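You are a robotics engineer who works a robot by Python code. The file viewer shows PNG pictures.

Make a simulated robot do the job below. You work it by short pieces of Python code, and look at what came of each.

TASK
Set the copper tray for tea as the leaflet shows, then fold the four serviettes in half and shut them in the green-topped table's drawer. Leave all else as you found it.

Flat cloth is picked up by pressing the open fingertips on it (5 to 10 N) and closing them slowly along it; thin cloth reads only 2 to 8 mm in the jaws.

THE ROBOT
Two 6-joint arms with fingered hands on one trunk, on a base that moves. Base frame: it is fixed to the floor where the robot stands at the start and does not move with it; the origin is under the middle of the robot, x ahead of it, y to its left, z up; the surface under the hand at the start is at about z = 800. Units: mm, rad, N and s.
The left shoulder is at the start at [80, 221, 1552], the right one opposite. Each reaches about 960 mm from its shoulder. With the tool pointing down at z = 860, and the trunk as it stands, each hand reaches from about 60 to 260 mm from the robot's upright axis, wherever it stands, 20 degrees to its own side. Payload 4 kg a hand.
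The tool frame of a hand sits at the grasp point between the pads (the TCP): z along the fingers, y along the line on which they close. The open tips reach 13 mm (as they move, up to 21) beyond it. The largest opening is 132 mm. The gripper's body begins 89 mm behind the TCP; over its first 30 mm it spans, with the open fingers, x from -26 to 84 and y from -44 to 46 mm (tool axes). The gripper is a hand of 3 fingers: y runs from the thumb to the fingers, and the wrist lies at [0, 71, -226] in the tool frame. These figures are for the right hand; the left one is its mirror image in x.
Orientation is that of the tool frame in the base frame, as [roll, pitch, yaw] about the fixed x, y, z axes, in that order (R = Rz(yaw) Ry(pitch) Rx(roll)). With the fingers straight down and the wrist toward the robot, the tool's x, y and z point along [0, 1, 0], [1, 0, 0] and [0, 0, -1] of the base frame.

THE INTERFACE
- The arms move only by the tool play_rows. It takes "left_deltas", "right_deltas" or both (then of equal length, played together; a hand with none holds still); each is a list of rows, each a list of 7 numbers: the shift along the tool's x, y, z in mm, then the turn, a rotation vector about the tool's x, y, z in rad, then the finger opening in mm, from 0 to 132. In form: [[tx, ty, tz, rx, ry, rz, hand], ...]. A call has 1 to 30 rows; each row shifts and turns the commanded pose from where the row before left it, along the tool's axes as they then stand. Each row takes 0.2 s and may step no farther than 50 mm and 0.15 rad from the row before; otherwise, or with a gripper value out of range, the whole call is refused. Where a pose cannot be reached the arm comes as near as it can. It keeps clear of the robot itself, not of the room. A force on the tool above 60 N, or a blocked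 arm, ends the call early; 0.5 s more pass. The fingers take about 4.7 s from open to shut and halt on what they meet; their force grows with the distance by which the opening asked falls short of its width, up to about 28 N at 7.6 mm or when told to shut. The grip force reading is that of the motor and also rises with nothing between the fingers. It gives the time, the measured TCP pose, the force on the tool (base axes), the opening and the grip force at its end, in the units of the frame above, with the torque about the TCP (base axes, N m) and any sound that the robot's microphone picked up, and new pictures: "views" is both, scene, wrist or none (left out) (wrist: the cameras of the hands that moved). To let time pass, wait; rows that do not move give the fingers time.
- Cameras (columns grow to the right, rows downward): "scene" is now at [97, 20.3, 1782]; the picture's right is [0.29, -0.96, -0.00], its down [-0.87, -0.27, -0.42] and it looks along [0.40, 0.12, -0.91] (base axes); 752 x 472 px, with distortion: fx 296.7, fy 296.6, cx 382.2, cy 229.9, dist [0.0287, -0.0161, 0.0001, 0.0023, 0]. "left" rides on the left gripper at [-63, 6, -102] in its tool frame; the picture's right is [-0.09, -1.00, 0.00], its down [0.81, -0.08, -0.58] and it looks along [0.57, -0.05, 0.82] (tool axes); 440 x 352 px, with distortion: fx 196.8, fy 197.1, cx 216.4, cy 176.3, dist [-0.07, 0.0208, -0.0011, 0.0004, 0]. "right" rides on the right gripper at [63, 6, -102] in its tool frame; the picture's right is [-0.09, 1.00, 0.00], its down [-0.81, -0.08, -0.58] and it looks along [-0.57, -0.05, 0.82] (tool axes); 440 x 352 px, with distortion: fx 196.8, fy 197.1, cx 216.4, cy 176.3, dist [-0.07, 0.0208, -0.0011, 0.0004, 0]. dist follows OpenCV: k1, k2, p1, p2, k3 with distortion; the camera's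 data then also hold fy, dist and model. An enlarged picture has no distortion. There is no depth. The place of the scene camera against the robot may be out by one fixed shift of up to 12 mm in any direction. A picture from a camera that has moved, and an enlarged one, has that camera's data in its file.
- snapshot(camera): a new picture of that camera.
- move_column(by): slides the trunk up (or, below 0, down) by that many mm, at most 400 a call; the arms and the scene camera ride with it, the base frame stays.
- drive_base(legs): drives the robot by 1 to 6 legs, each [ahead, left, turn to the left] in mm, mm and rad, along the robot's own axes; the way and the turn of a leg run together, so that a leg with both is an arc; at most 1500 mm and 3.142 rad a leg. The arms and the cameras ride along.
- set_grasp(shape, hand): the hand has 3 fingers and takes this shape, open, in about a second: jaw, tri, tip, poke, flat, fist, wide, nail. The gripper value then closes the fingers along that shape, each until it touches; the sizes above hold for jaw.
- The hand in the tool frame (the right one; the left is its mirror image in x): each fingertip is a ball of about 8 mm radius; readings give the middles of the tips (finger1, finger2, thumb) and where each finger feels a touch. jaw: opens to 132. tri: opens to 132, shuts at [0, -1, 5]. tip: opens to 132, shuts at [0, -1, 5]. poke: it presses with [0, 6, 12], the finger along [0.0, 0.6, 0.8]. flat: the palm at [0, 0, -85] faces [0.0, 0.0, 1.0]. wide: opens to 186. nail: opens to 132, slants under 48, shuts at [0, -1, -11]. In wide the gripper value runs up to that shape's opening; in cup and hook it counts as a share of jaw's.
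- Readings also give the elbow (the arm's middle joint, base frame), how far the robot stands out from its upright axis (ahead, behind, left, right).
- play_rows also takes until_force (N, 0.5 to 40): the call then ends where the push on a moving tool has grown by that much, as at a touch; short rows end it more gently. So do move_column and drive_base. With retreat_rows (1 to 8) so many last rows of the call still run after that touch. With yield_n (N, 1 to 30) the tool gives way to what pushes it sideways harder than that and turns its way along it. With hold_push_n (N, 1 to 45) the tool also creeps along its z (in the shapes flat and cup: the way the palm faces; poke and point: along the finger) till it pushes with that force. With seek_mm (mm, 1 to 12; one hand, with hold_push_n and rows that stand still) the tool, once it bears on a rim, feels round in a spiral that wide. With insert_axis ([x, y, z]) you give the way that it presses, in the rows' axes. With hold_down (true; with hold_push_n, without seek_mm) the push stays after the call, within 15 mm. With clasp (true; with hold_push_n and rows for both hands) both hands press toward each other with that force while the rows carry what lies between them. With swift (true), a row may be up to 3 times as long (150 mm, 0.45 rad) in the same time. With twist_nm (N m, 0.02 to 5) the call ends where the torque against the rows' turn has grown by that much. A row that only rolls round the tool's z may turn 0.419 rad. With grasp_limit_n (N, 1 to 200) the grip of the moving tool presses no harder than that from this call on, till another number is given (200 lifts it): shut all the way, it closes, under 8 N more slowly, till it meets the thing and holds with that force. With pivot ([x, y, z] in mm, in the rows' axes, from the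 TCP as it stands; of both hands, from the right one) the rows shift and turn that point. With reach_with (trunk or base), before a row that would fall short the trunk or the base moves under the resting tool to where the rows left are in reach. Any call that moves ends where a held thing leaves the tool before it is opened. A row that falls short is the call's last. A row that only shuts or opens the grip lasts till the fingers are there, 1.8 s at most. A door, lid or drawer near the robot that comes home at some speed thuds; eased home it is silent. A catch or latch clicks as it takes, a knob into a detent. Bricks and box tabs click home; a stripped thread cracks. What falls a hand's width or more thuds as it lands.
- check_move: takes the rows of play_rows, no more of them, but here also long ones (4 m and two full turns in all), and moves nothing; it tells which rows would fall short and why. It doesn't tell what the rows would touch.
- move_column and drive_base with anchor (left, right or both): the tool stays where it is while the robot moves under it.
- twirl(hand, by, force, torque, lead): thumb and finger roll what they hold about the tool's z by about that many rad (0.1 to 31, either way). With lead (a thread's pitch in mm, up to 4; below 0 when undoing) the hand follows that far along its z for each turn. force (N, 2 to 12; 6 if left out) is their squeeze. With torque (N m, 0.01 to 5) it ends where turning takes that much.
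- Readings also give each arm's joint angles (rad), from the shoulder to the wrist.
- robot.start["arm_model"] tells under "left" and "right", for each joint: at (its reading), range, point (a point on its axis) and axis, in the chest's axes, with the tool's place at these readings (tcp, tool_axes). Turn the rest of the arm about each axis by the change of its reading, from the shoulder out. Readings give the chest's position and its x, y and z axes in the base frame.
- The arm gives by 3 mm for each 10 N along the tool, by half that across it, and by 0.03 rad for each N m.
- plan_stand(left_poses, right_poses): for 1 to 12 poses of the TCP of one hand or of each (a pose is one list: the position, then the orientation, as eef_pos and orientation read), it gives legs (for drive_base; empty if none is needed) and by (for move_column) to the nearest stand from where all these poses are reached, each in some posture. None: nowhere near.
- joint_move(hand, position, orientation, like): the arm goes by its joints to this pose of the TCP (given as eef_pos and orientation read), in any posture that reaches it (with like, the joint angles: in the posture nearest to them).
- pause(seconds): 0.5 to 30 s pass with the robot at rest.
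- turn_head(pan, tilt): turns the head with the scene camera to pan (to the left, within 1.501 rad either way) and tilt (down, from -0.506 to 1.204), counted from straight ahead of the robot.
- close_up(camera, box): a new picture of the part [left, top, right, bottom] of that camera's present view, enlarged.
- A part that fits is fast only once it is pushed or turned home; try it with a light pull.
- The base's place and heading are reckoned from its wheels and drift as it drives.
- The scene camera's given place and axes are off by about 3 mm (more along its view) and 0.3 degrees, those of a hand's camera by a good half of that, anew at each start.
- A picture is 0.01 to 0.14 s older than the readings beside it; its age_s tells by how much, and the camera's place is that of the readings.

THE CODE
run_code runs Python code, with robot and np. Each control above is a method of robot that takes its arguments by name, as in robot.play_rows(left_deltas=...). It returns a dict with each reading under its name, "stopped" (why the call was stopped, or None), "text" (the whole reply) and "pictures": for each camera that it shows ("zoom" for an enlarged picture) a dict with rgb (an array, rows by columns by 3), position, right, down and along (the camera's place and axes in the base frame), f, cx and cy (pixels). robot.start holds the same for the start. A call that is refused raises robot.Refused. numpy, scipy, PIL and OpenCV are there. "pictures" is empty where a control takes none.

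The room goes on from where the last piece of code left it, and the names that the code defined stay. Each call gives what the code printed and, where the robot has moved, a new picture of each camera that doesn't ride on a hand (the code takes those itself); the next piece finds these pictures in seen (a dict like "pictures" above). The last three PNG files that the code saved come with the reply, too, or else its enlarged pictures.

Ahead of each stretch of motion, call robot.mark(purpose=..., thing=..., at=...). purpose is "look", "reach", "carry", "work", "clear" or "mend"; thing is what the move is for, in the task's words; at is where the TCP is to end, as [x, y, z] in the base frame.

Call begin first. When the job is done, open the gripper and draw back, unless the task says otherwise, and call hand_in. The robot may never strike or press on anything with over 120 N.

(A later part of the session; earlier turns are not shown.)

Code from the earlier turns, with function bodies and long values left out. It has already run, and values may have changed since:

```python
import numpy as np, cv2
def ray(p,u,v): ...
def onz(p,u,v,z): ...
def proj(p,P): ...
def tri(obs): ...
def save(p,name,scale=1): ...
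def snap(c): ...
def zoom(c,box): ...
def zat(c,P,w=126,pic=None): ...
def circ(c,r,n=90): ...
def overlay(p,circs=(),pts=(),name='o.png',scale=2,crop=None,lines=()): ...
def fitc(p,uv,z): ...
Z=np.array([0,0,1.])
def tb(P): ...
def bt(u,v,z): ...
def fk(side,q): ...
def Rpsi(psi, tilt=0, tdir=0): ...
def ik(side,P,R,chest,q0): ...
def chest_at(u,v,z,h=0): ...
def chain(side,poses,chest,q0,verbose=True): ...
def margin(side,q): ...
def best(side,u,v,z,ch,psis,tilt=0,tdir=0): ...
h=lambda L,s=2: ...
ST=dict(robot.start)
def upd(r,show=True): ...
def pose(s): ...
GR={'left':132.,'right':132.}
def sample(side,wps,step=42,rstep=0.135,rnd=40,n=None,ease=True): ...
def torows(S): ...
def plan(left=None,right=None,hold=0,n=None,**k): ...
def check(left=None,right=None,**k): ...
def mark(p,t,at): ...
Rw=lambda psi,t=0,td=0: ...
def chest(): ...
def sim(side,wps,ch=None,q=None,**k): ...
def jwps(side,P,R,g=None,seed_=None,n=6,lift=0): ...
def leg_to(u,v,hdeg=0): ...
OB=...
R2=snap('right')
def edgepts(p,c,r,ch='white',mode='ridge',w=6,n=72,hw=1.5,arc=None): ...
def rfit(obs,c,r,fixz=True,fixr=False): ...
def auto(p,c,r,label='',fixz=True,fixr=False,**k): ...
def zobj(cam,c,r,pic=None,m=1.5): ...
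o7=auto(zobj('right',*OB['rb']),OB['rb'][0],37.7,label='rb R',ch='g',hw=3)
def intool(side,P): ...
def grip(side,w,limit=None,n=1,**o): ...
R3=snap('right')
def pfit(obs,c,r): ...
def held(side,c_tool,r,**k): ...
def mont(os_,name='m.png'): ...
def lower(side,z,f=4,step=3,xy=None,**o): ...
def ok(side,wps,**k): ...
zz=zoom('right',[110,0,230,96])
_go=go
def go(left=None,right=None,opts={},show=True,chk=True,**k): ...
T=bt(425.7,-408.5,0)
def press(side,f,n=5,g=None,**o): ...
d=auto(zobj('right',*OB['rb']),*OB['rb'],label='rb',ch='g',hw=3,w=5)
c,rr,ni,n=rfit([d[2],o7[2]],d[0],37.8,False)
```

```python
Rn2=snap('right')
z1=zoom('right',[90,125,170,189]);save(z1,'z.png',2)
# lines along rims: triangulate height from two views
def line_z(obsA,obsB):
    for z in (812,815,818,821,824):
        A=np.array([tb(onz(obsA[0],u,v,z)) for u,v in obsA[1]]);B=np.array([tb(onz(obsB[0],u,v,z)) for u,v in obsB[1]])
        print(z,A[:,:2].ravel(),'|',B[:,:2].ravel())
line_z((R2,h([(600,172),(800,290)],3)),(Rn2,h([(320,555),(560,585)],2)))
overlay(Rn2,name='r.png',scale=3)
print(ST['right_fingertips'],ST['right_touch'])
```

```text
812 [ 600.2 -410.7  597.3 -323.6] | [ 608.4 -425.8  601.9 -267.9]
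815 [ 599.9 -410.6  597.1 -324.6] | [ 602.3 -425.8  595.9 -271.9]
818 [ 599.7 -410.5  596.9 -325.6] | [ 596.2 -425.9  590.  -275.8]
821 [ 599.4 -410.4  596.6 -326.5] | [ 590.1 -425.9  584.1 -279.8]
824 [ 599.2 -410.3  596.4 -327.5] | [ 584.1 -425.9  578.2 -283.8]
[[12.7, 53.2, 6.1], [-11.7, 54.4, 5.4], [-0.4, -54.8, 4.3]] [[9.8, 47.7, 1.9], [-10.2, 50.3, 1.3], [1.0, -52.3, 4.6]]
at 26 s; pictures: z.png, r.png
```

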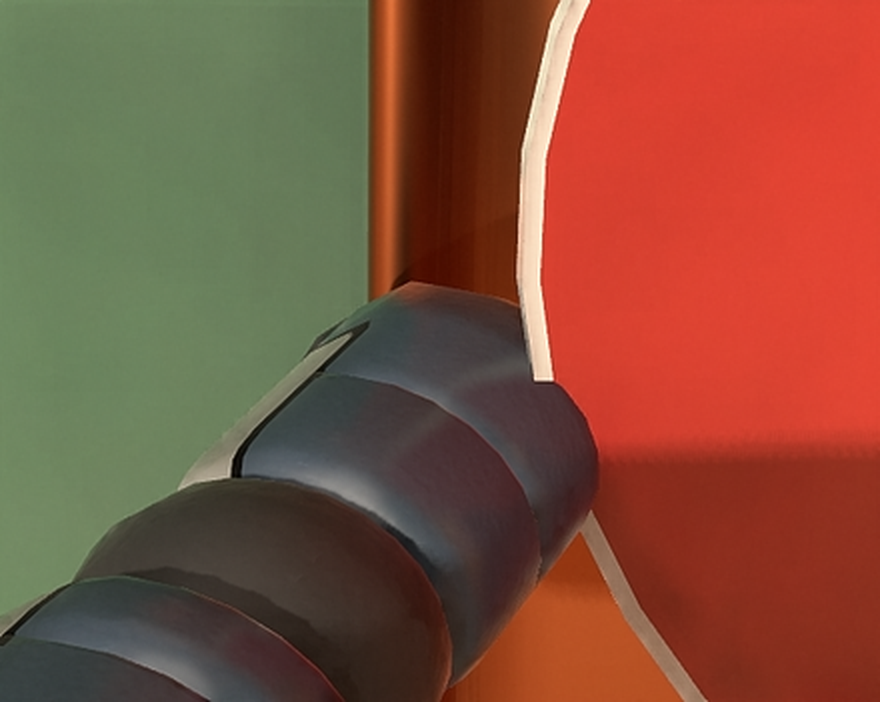

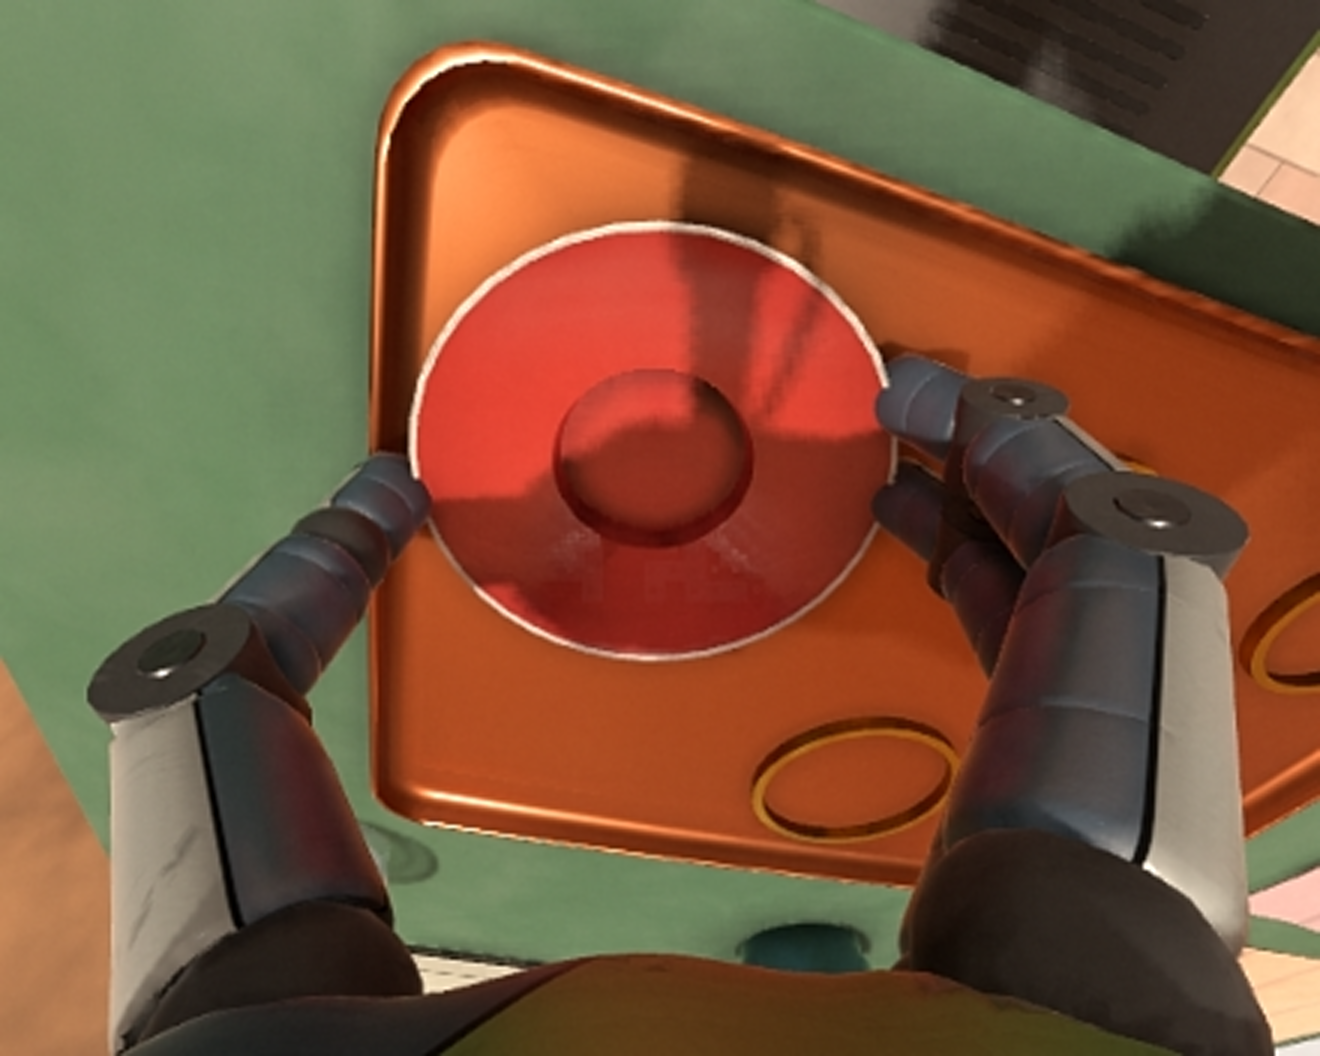

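```python
P,R=pose('right')
mark('clear','saucer',P+Z*60)
r=robot.play_rows(right_deltas=[[0,0,-1.2,0,0,0,91],[0,0,0,0,0,0,96],[0,0,0,0,0,0,101],[0,0,0,0,0,0,105]]);GR['right']=105;upd(r)
p=snap('right');save(p,'r.png',2)
c=np.r_[OB['r3'][0][:2],822.5]
o=auto(zobj('right',c,49.1,m=1.2),c,49.1,hw=1.0,w=5);c2,tl,ni,n=pfit([o[2]],o[0],49.1);print(tb(c2),tl,ni,n)
```

```text
t 27.7 stopped: None
  left [654.7 170.1 961.2] psi -134.6 tilt 10.0 w 131.9 gf 0.1 F [-0.6, 0.6, -0.5]
  right [ 426.  -408.4  828.6] psi 112.1 tilt 0.1 w 104.7 gf 0.2 F [0.4, -0.9, 0.7]
  | right_touch: [-, -, [0.5, -62.1, 12.5]]
 [ 426.6 -407.5  822.5] r 50.35 inl 72/72
[ 425.  -407.9  825. ] [-0.5  0.1] 72 72
at 28 s; pictures: scene, r.png
```

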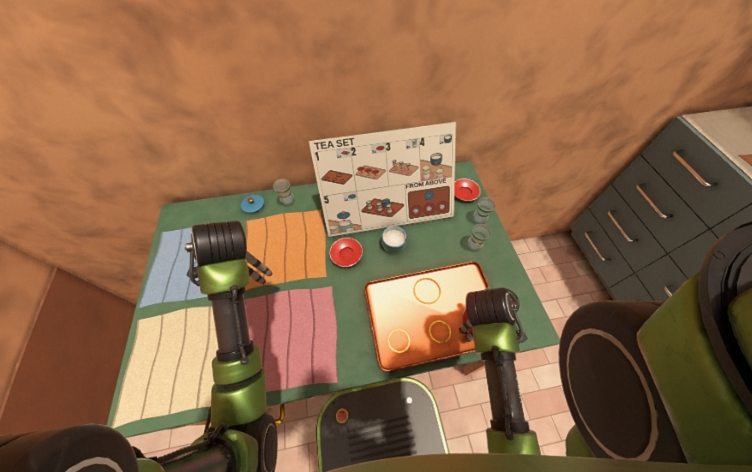

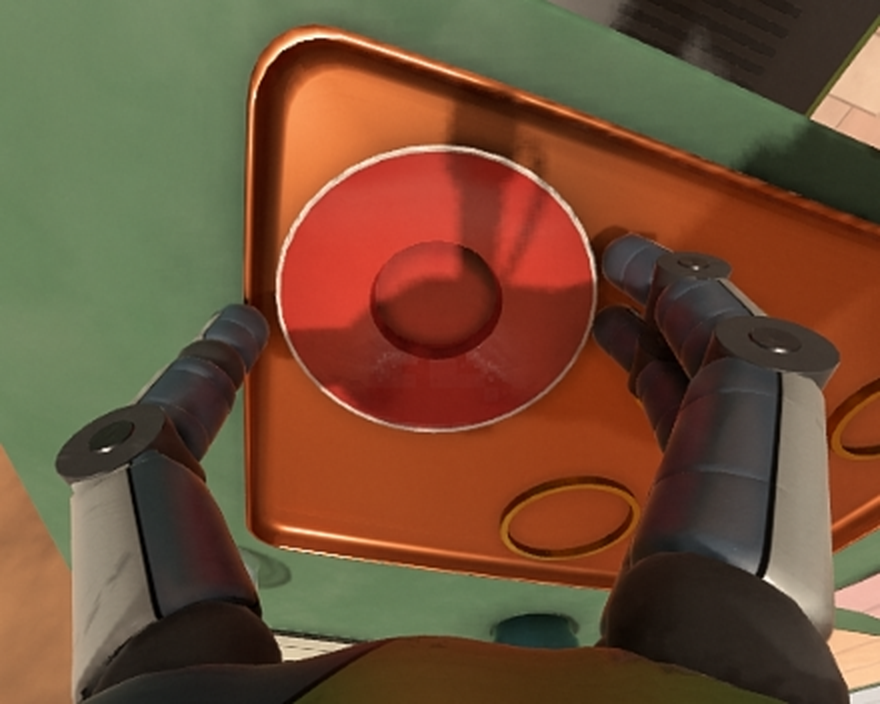

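```python
OB['s3']=(c2,49.1)
P,R=pose('right')
sc=bt(870,-526,0)
w=[(P+Z*35,None,108),(bt(560,-450,935),Rpsi(122),114),(bt(750,-528,940),Rpsi(146),114),(sc+Z*925,Rpsi(150),114)]
sim('right',w+[(sc+Z*822,)])
print(ok('right',w+[(sc+Z*822,)]))
mark('reach','saucer',sc+Z*823)
go(right=w)
R4=snap('right');overlay(R4,[(sc+Z*820,49.1),(bt(753,-538,882),27.7)],name='r.png',scale=3)
save(zoom('scene',[410,130,530,250]),'s.png',1.5)
```

```text
right worst err 0.0 min margin 0.08 [ 0.3   0.68  0.77 -0.2  -0.78 -2.83] elbow [ 489. -391. 1125.] wrist [ 809. -491. 1048.]
every row is in reach
t 31.1 stopped: None
  left [654.5 169.6 961.4] psi -134.6 tilt 10.0 w 131.9 gf 0.1 F [-0.7, 0.5, -0.2]
  right [ 870.5 -526.5  923.2] psi 150.1 tilt 0.6 w 112.9 gf 0.0 F [0.4, -0.5, -0.1]
at 31 s; pictures: scene, r.png, s.png
```

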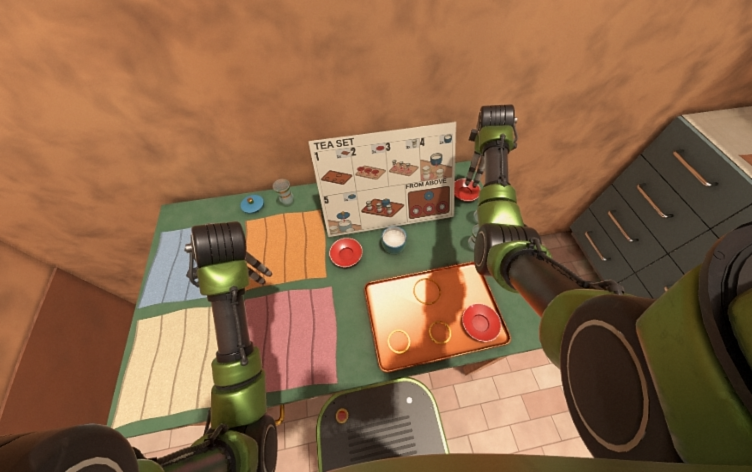

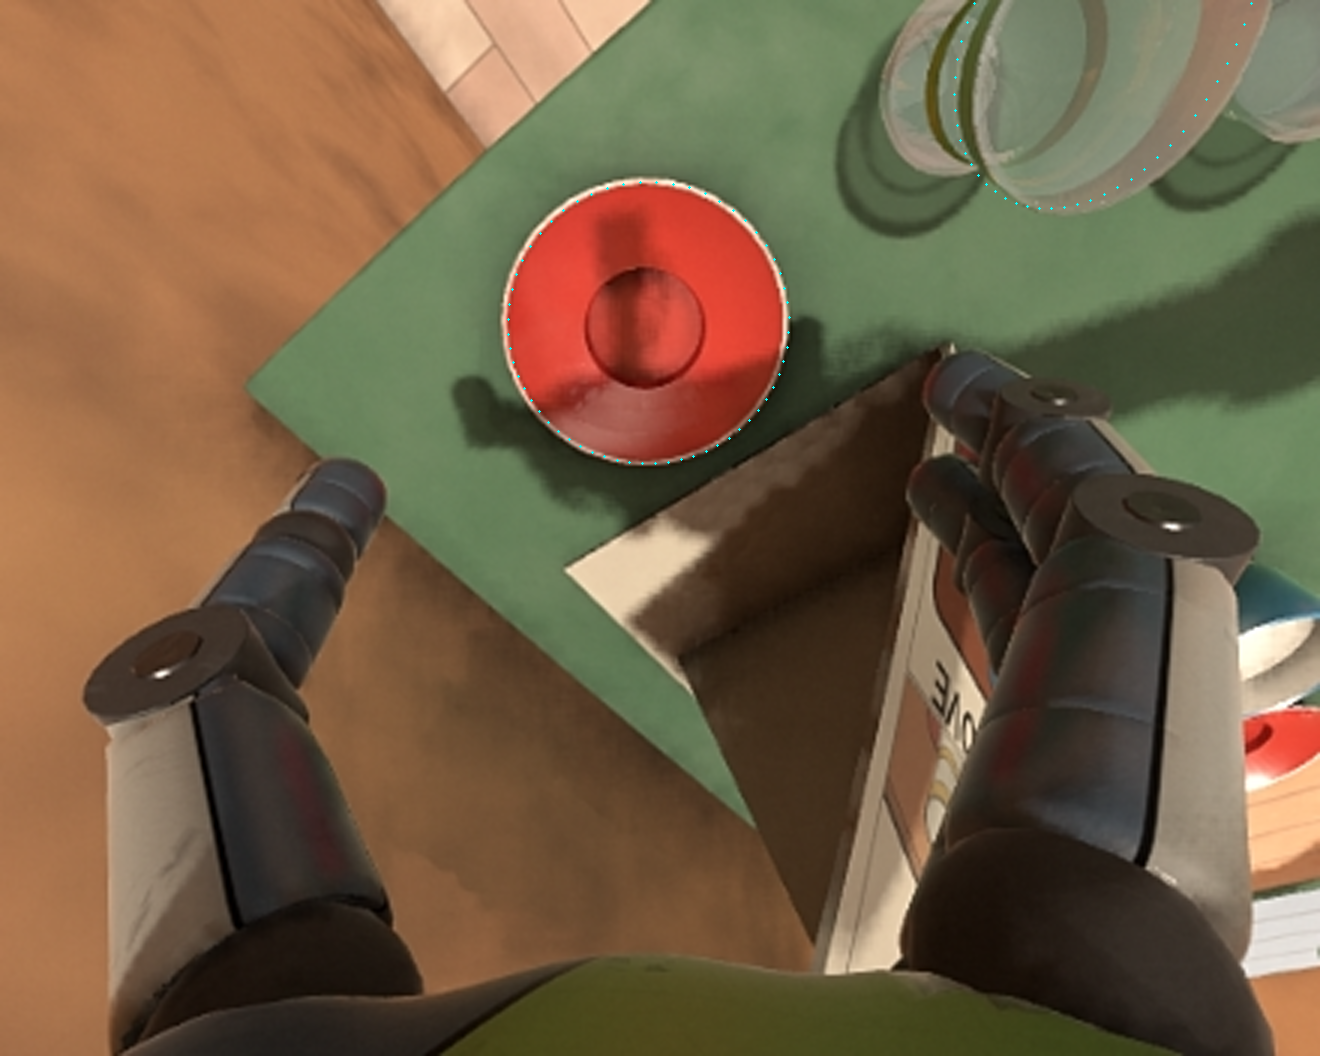

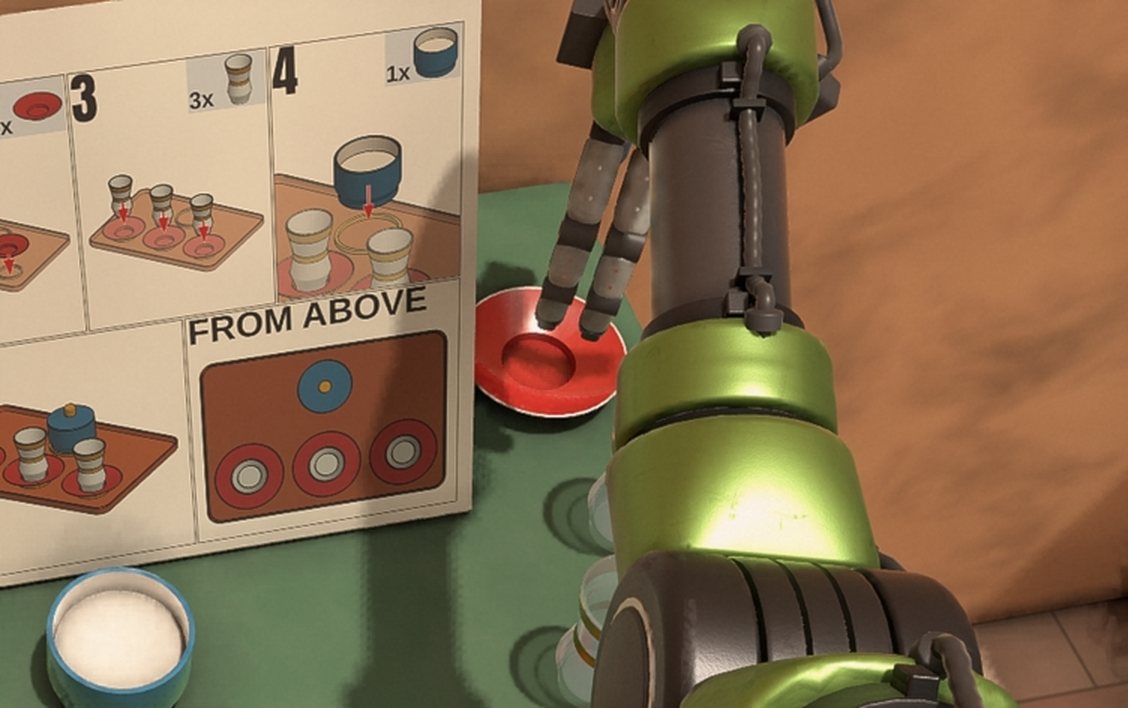

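```python
o=auto(zobj('right',sc+Z*820,49.1),sc+Z*820,49.1,label='sc',hw=1.2,w=5)
c,rr,ni,n=rfit([o[2]],o[0],49.1,False,True);print(tb(c),ni,n)
print('leaflet foot',tb(onz(R4,*h([(950,342)],3)[0],801)),tb(onz(R4,*h([(566,570)],3)[0],801)))
og=auto(zobj('right',bt(753,-537,884),28),bt(753,-537,884),28,label='g2',ch='red',mode='fall',hw=1.0,w=5,arc=[(-60,70)])
OB['sc']=(o[0],49.1)
P=np.r_[o[0][:2],822.5]
print(ok('right',[(P+Z*70,Rpsi(150.5)),(P,)]))
```

```text
sc [ 870.8 -526.6  820. ] r 49.13 inl 72/72
[ 870.8 -526.6  820.1] 72 72
leaflet foot [ 777.  -452.9  801. ] [ 971.3 -452.6  801. ]
g2 [ 752. -535.  884.] r 26.85 inl 18/25
every row is in reach
at 31 s; pictures: scene, 133_zoom.png, 135_zoom.png
```

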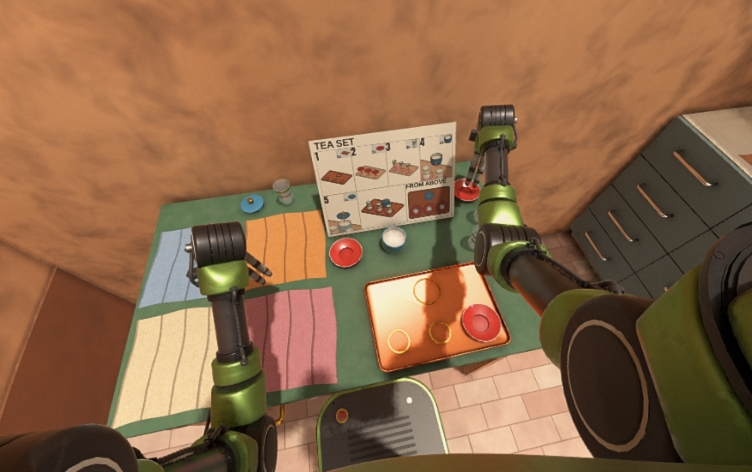

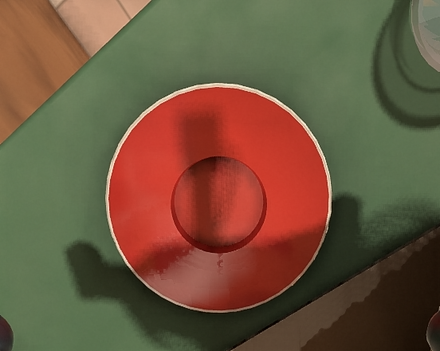

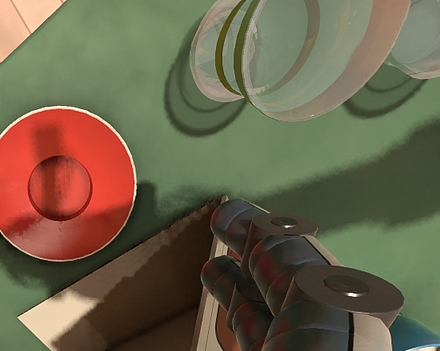

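```python
go(right=[(P+Z*70,Rpsi(150),113),(P+Z*0.5,None,112)],step=28)
r=grip('right',85,limit=10,n=2)
save(snap('right'),'r.png',2)
```

```text
t 32.6 stopped: None
  left [654.9 169.5 961.3] psi -134.6 tilt 10.0 w 131.9 gf 0.0 F [-0.6, 0.7, -0.6]
  right [ 871.4 -527.   822.7] psi 150.1 tilt 0.2 w 111.9 gf 0.1 F [-0.1, -0.7, 0.6]
t 34.3 stopped: None
  left [654.9 169.5 961.2] psi -134.6 tilt 10.0 w 131.9 gf 0.1 F [-0.6, 0.5, -0.1]
  right [ 871.4 -526.8  822.3] psi 150.1 tilt 0.2 w 89.8 gf 9.8 F [0.0, -0.5, 0.4]
  | right_touch: [[9.9, 48.4, 1.5], [-10.0, 48.8, 2.2], [-1.2, -48.0, 3.2]]
[[11.5, 52.6, 5.5], [-12.3, 53.9, 5.4], [-0.1, -53.9, 3.3]]
at 34 s; pictures: scene, r.png
```

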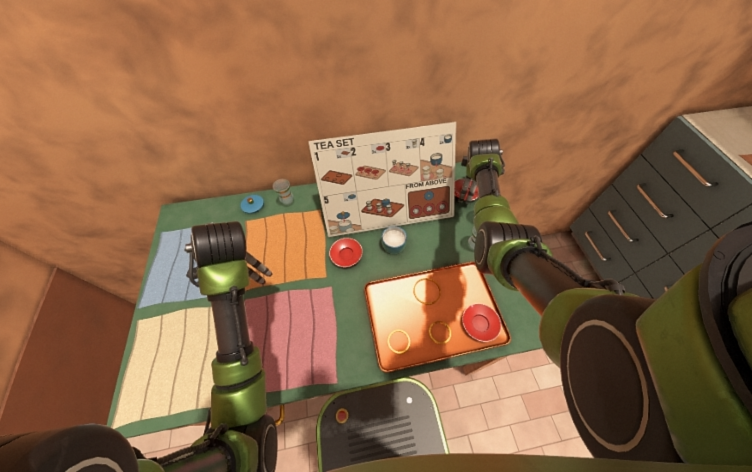

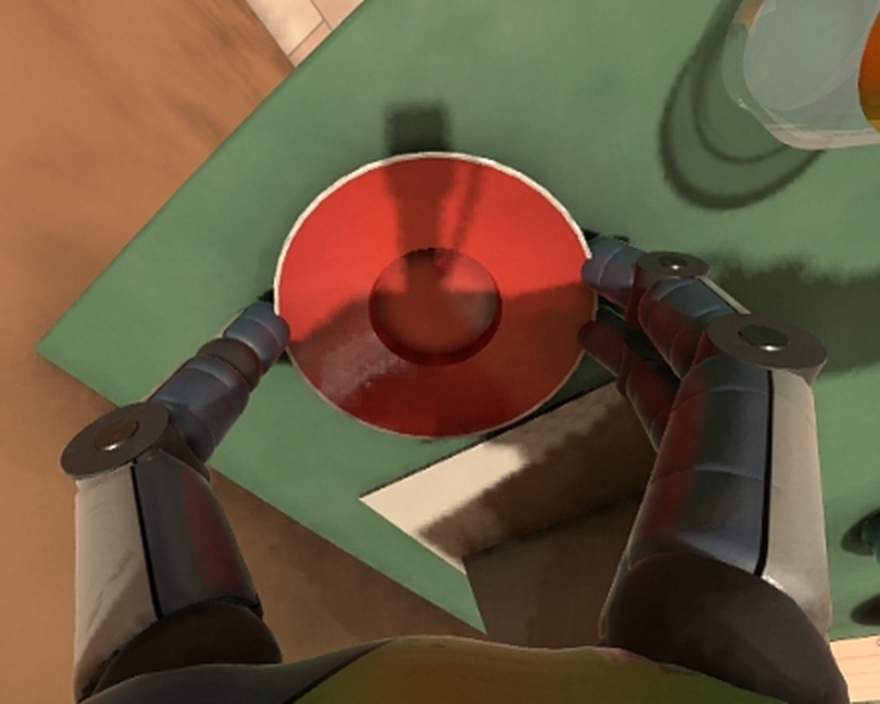

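```python
P,R=pose('right');r2=OB['r2'][0]
w=[(P+Z*112,),(bt(730,-515,938),Rpsi(143)),(bt(590,-390,925),Rpsi(130)),(bt(482,-294,882),Rpsi(122))]
print(ok('right',w+[(np.r_[r2[:2],850],),(np.r_[r2[:2],824],)]))
mark('carry','saucer',np.r_[r2[:2],827])
go(right=w,step=38,rnd=30)
off,oh=held('right',[0,0,2],49.1,hw=1.0,w=5)
a=auto(zobj('right',*OB['r2']),*OB['r2'],label='r2',ch='g',hw=3,w=5)
b=auto(zobj('right',*OB['r1']),*OB['r1'],label='r1',ch='g',hw=3,w=5)
mont([oh,a,b]);save(snap('right'),'r.png',2)
```

```text
every row is in reach
t 38.7 stopped: None
  left [654.9 170.  961.1] psi -134.6 tilt 10.0 w 131.9 gf 0.1 F [-0.6, 0.6, -0.2]
  right [ 482.7 -292.8  881.1] psi 121.9 tilt 0.5 w 89.8 gf 9.9 F [0.7, -0.4, -1.0]
  | right_touch: [[9.8, 47.5, 1.9], [-10.0, 48.9, 2.3], [-1.0, -47.4, 3.2]]
held [ 483.5 -291.8  879.1] r 49.71 inl 54/59
held 3d [ 482.8 -292.2  879.8] lean [-0.6 -0.7] 56 59 in tool [-0.4  0.4  1.3] offset [ 0.1  0.5 -1.3]
r2 [ 423.5 -296.   808. ] r 27.71 inl 40/45
r1 [ 421.2 -182.2  808. ] r 27.38 inl 26/45
at 39 s; pictures: scene, m.png, r.png
```

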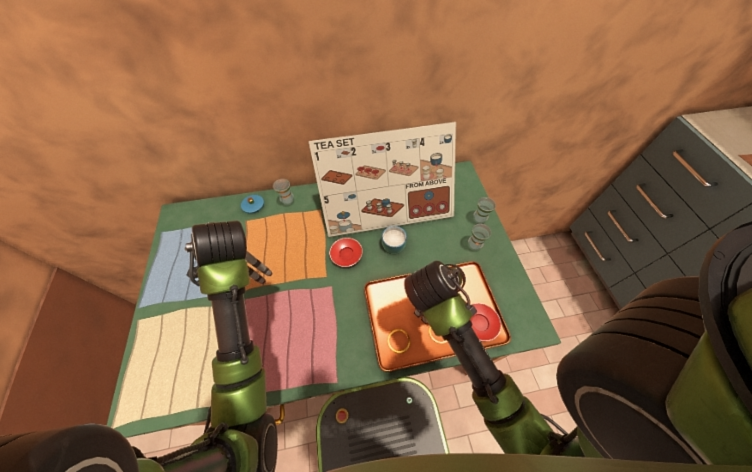

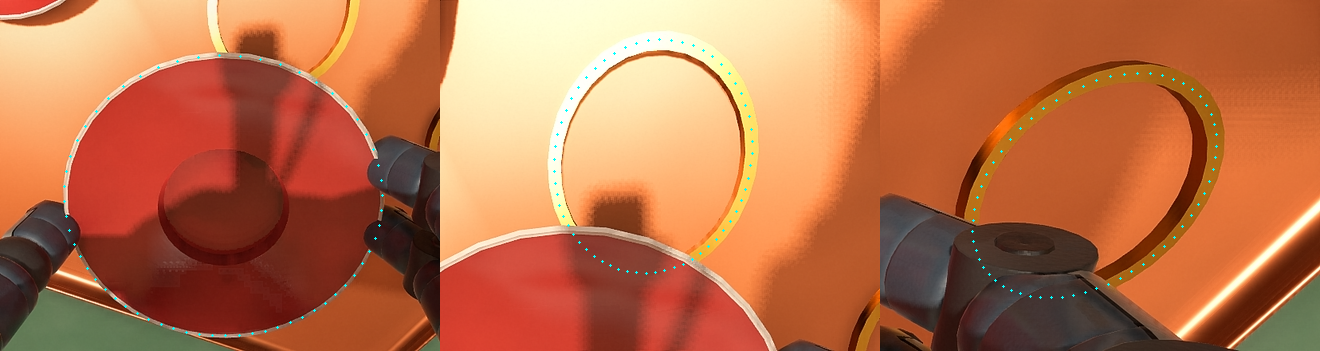

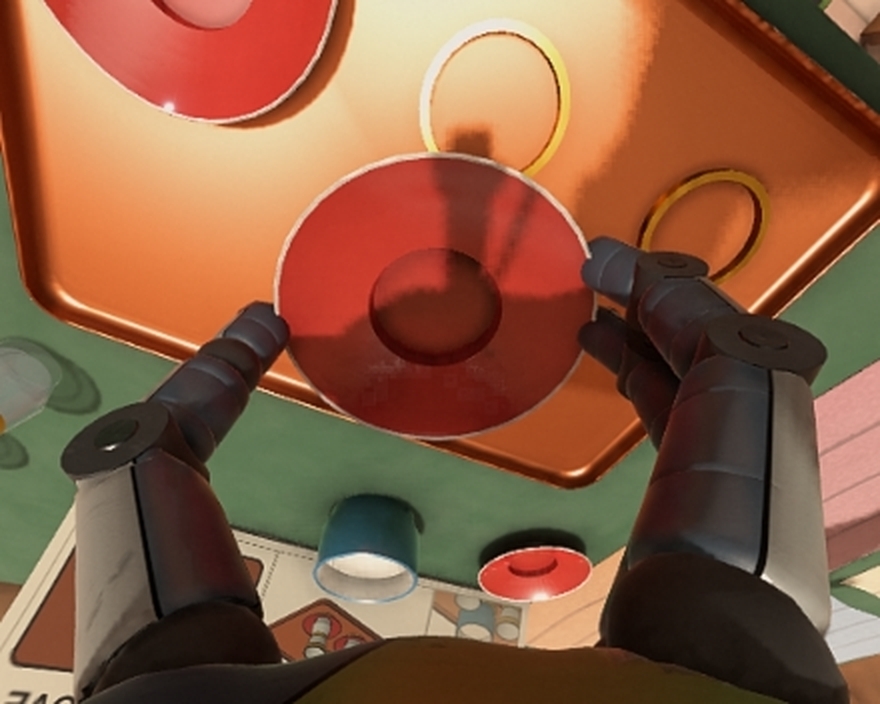

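```python
OB['r2']=(a[0],27.7);OB['r1']=(bt(421.5,-182.2,808),27.7)
T=np.r_[(a[0]-off)[:2],0]
go(right=[(T+Z*856,Rpsi(122)),(T+Z*836,)],step=32,rnd=18)
r=lower('right',821,xy=T,f=3.5)
print(ST['right_touch'],ST['right_wrist_torque'])
off,oh=held('right',[0,0,2],49.1,hw=1.0,w=5)
```

```text
t 40.0 stopped: None
  left [654.9 170.  961.1] psi -134.6 tilt 10.0 w 131.9 gf 0.1 F [-0.4, 0.8, -0.1]
  right [ 423.6 -296.   835.1] psi 121.9 tilt 0.4 w 89.8 gf 10.2 F [0.2, 0.0, -0.3]
  | right_touch: [[10.2, 48.3, 2.4], [-9.6, 50.0, 2.2], [-0.8, -48.6, 2.9]]
t 42.0 stopped: stopped in row 5 (right hand): the force on the tool changed by as much as was asked; the commanded pose now lies on the row's line, as far along as the tool got
  left [654.7 169.9 961.2] psi -134.6 tilt 10.0 w 131.9 gf 0.1 F [-0.7, 1.0, -0.5]
  right [ 423.5 -297.5  821.8] psi 121.9 tilt 0.4 w 80.6 gf 5.5 F [0.1, -1.0, -0.1]
  | right_touch: [[8.8, 50.2, -14.9], [-10.6, 52.0, -14.5], [-1.0, -43.9, 2.1]]
[[8.8, 50.2, -14.9], [-10.6, 52.0, -14.5], [-1.0, -43.9, 2.1]] [0.04, 0.04, 0.0]
held [ 423.8 -296.3  819.8] r 47.43 inl 20/40
held 3d [ 422.3 -294.4  828.9] lean [ 8.8 -5.2] 40 40 in tool [-0.7  3.3 -7.1] offset [-1.1  3.2  7.1]
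at 42 s; pictures: scene, 159_zoom.png
```

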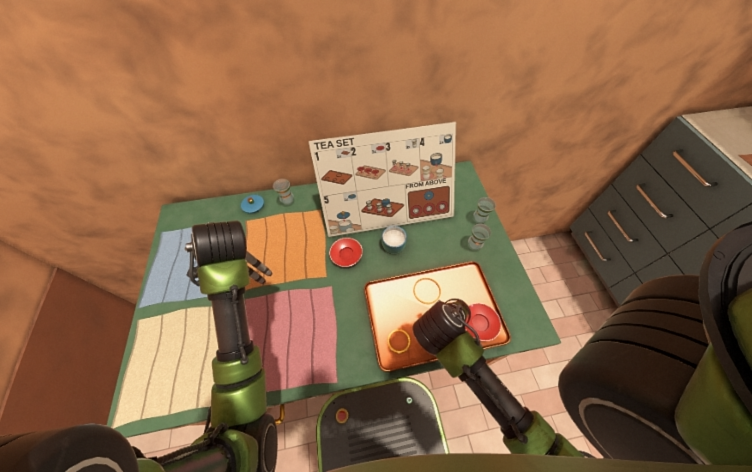

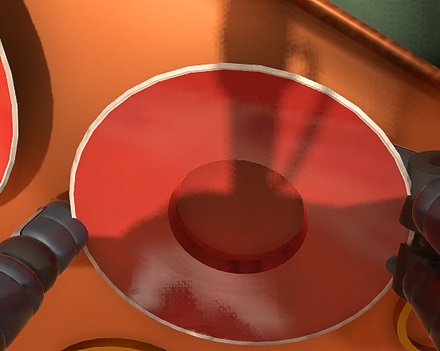

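```python
print(ST['right_fingertips'])
save(snap('right'),'r.png',2)
save(zobj('scene',OB['r2'][0]+Z*15,60),'z.png',1.5)
Ln=snap('left');print(proj(Ln,OB['r2'][0]));save(zobj('left',OB['r2'][0]+Z*15,70),'l.png',2)
```

```text
[[11.8, 47.6, 5.3], [-11.8, 48.7, 4.9], [-0.2, -50.0, 3.8]]
[[-170.2  185.6]]
at 42 s; pictures: r.png, z.png, l.png
```

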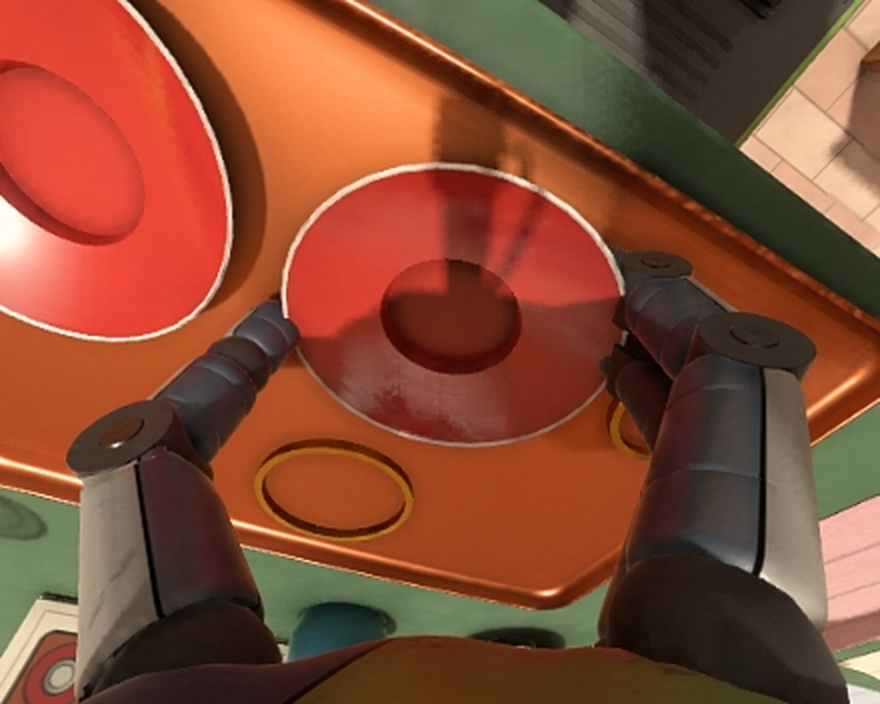

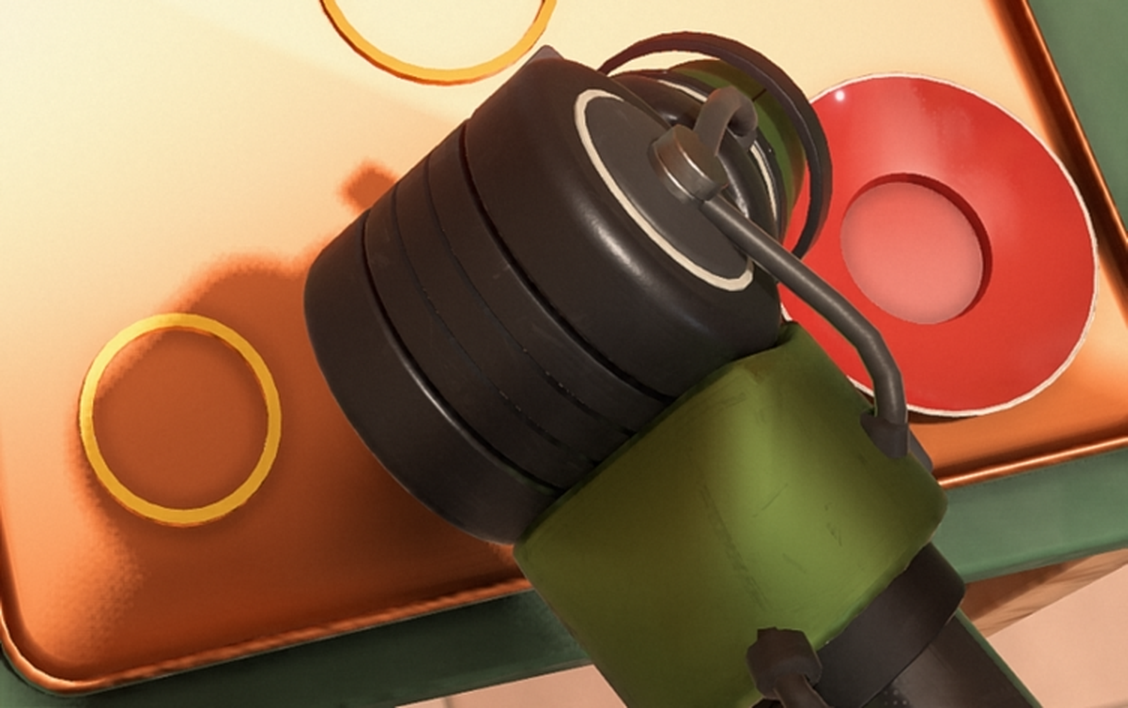

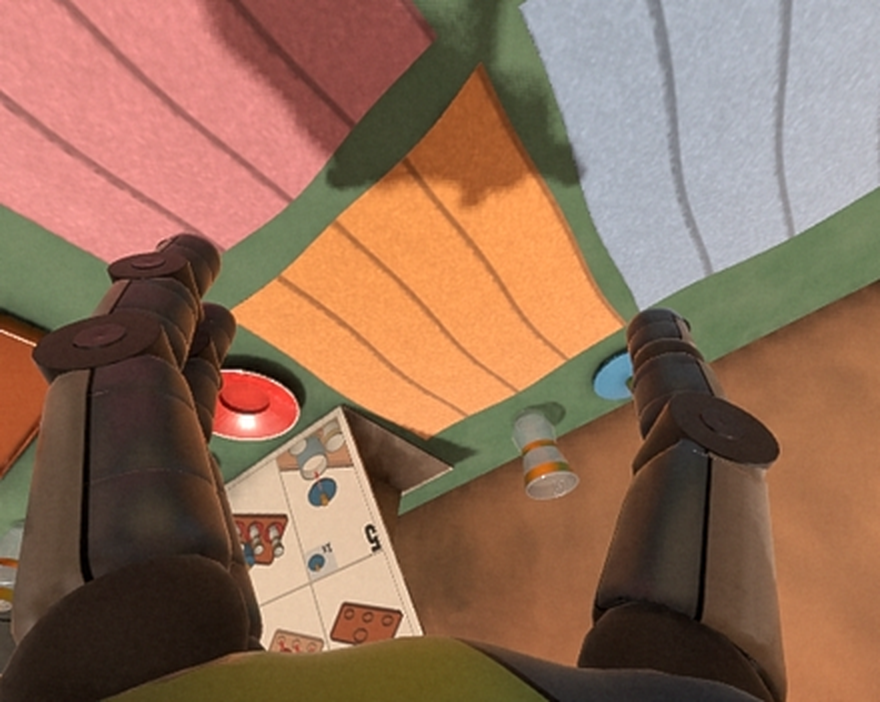

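```python
P,R=pose('right')
mark('mend','saucer',P-R[:,1]*6)
r=robot.play_rows(right_deltas=[[0.5,-3,0,0,0,0,85],[0,-2.8,0,0,0,0,85]]);upd(r)
p,R=pose('right');c=p+R@np.array([-0.7,3.3,-7.1])
r=robot.play_rows(right_deltas=[[0,0,0,0,0,0,92],[0,0,0,0,0,0,100],[0,1.5,0,0,0,0,106],[0,2.5,0,0,0,0,110]]);GR['right']=110;upd(r)
def seated(side,c,r=49.1,**k):
    o=auto(zobj(side,c,r,m=1.3),c,r,hw=1.0,w=8,**k);c2,tl,ni,n=pfit([o[2]],o[0],r);print('3d',tb(c2),'lean',tl,ni,n);return c2,o
c2,o=seated('right',np.r_[OB['r2'][0][:2],825])
save(snap('right'),'r.png',2)
```

```text
t 42.9 stopped: None
  left [654.7 170.  961.2] psi -134.6 tilt 10.0 w 131.9 gf 0.0 F [-0.6, 1.0, -0.4]
  right [ 426.3 -301.4  822.6] psi 121.9 tilt 0.3 w 81.9 gf 0.7 F [0.3, -0.2, -0.5]
  | right_touch: [[8.9, 50.7, -14.9], [-10.6, 52.2, -13.9], [-2.7, -44.1, 1.4]]
t 44.9 stopped: None
  left [654.7 169.9 961.2] psi -134.6 tilt 10.0 w 131.9 gf 0.1 F [-0.4, 0.9, -0.4]
  right [ 424.6 -298.7  821.7] psi 121.9 tilt 0.5 w 109.5 gf 0.1 F [0.2, -0.6, -0.3]
 [ 422.3 -295.7  825. ] r 49.16 inl 70/70
3d [ 422.1 -295.6  824.9] lean [-0.5  0. ] 70 70
at 45 s; pictures: scene, r.png
```

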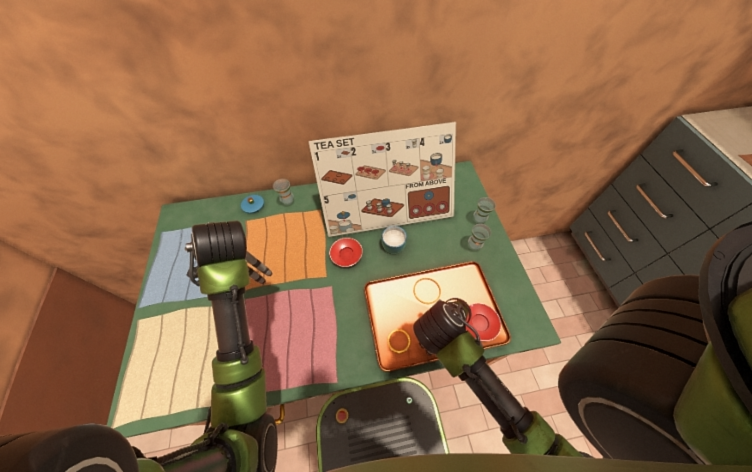

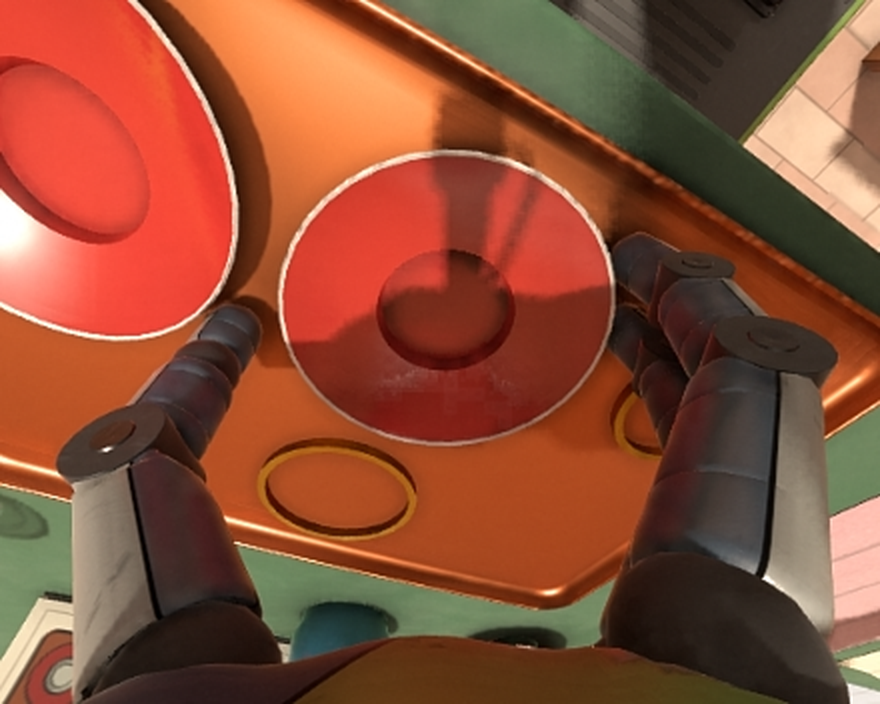

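```python
OB['s2']=(c2,49.1)
P,R=pose('right');sa=bt(704,-81,0)
w=[(np.r_[c2[:2],829],None,111),(np.r_[c2[:2],865],),(bt(600,-160,895),Rpsi(130),114),(sa+Z*885,Rpsi(133),114)]
print(ok('right',w+[(sa+Z*822,)]))
mark('reach','saucer',sa+Z*823)
go(right=w,rnd=25)
c,o=seated('right',sa+Z*820)
save(snap('right'),'r.png',2)
```

```text
every row is in reach
t 47.9 stopped: None
  left [654.8 170.7 960.9] psi -134.6 tilt 10.0 w 131.9 gf 0.1 F [-0.7, 0.8, 0.1]
  right [703.6 -80.  884.9] psi 133.0 tilt 0.0 w 113.6 gf 0.1 F [-0.4, -0.3, 0.2]
 [704.7 -83.2 820. ] r 49.17 inl 71/71
3d [704.6 -83.2 820. ] lean [-0.5 -0.2] 71 71
at 48 s; pictures: scene, r.png
```

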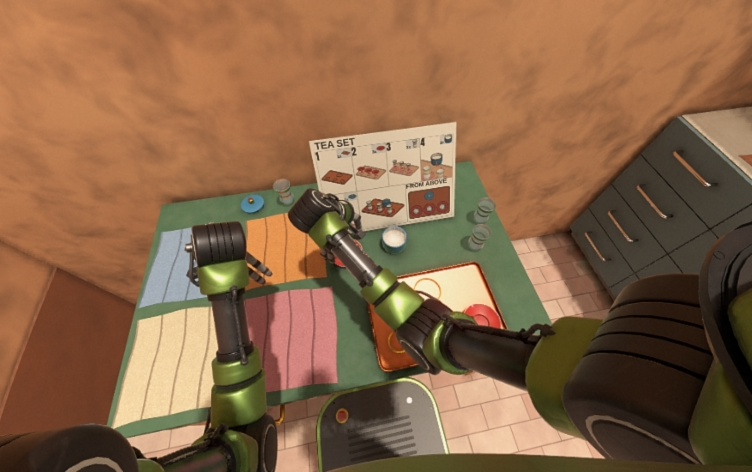

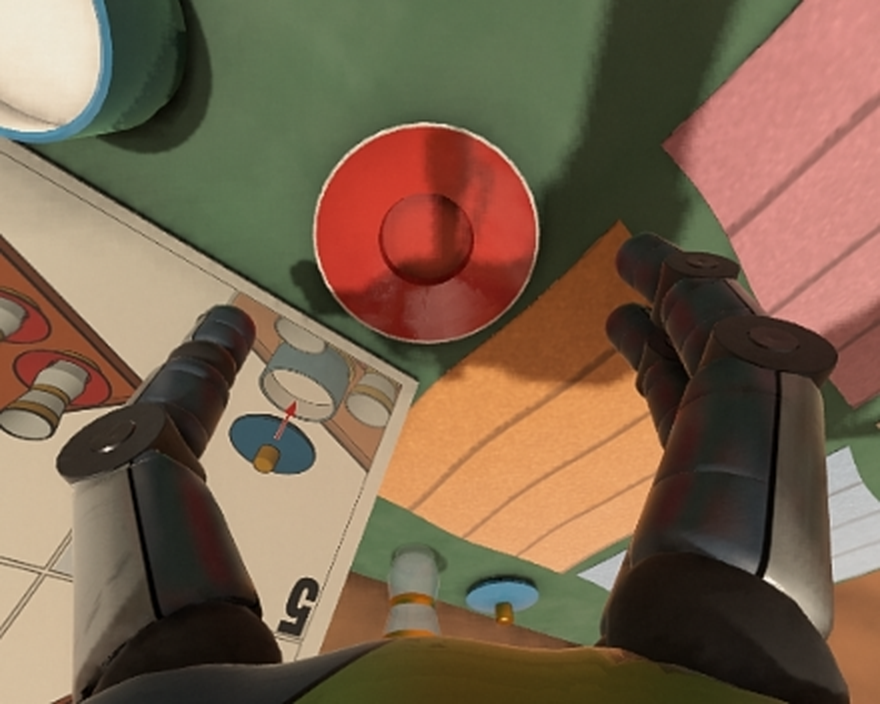

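```python
R5=snap('right')
P=np.r_[c[:2],823.2]
go(right=[(P+Z*35,Rpsi(133),113),(P,None,111)],step=26,rnd=15)
r=grip('right',85,limit=10,n=2)
zg=pose('right')[0][2]
r1=OB['r1'][0]
w=[(P+Z*48,),(bt(478,-165,880),Rpsi(135))]
print(ok('right',w+[(np.r_[r1[:2],855],),(np.r_[r1[:2],826],)]))
mark('carry','saucer',np.r_[r1[:2],828])
go(right=w,step=38,rnd=30)
off,oh=held('right',[0,0,3],49.1,hw=1.0,w=5)
a=auto(zobj('right',*OB['r1']),*OB['r1'],label='r1',ch='g',hw=3,w=5)
mont([oh,a]);save(snap('right'),'r.png',2)
```

```text
t 49.2 stopped: None
  left [654.8 170.6 961. ] psi -134.6 tilt 10.0 w 131.9 gf 0.1 F [-0.9, 0.7, 0.3]
  right [704.1 -84.  822.7] psi 133.0 tilt 0.0 w 111.9 gf 0.1 F [0.4, -0.2, 0.0]
t 50.4 stopped: None
  left [654.9 170.7 960.9] psi -134.6 tilt 10.0 w 131.9 gf 0.1 F [-0.8, 0.6, 0.0]
  right [704.2 -84.  822.6] psi 133.0 tilt 0.0 w 90.4 gf 10.4 F [0.2, 0.0, 0.1]
  | right_touch: [[8.7, 47.7, 1.5], [-11.1, 49.0, 0.9], [-1.3, -46.3, 3.1]]
[[12.1, 53.7, 5.9], [-11.6, 55.0, 5.1], [-0.1, -53.3, 3.9]]
every row is in reach
t 52.8 stopped: None
  left [655.2 170.2 960.9] psi -134.6 tilt 10.0 w 131.9 gf 0.1 F [-0.5, 0.7, -0.3]
  right [ 478.4 -165.9  881.2] psi 134.9 tilt 0.2 w 90.1 gf 9.9 F [0.4, -0.4, -1.0]
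  | right_touch: [[9.0, 48.6, 2.5], [-11.4, 49.8, 1.9], [-0.9, -47.0, 3.2]]
held [ 479.5 -164.1  878.2] r 49.74 inl 41/45
held 3d [ 479.  -164.8  879.5] lean [ 0.5 -0.6] 41 45 in tool [-1.3  0.3  1.7] offset [ 0.7  1.1 -1.7]
r1 [ 422.4 -184.4  808. ] r 28.22 inl 33/37
at 53 s; pictures: scene, m.png, r.png
```

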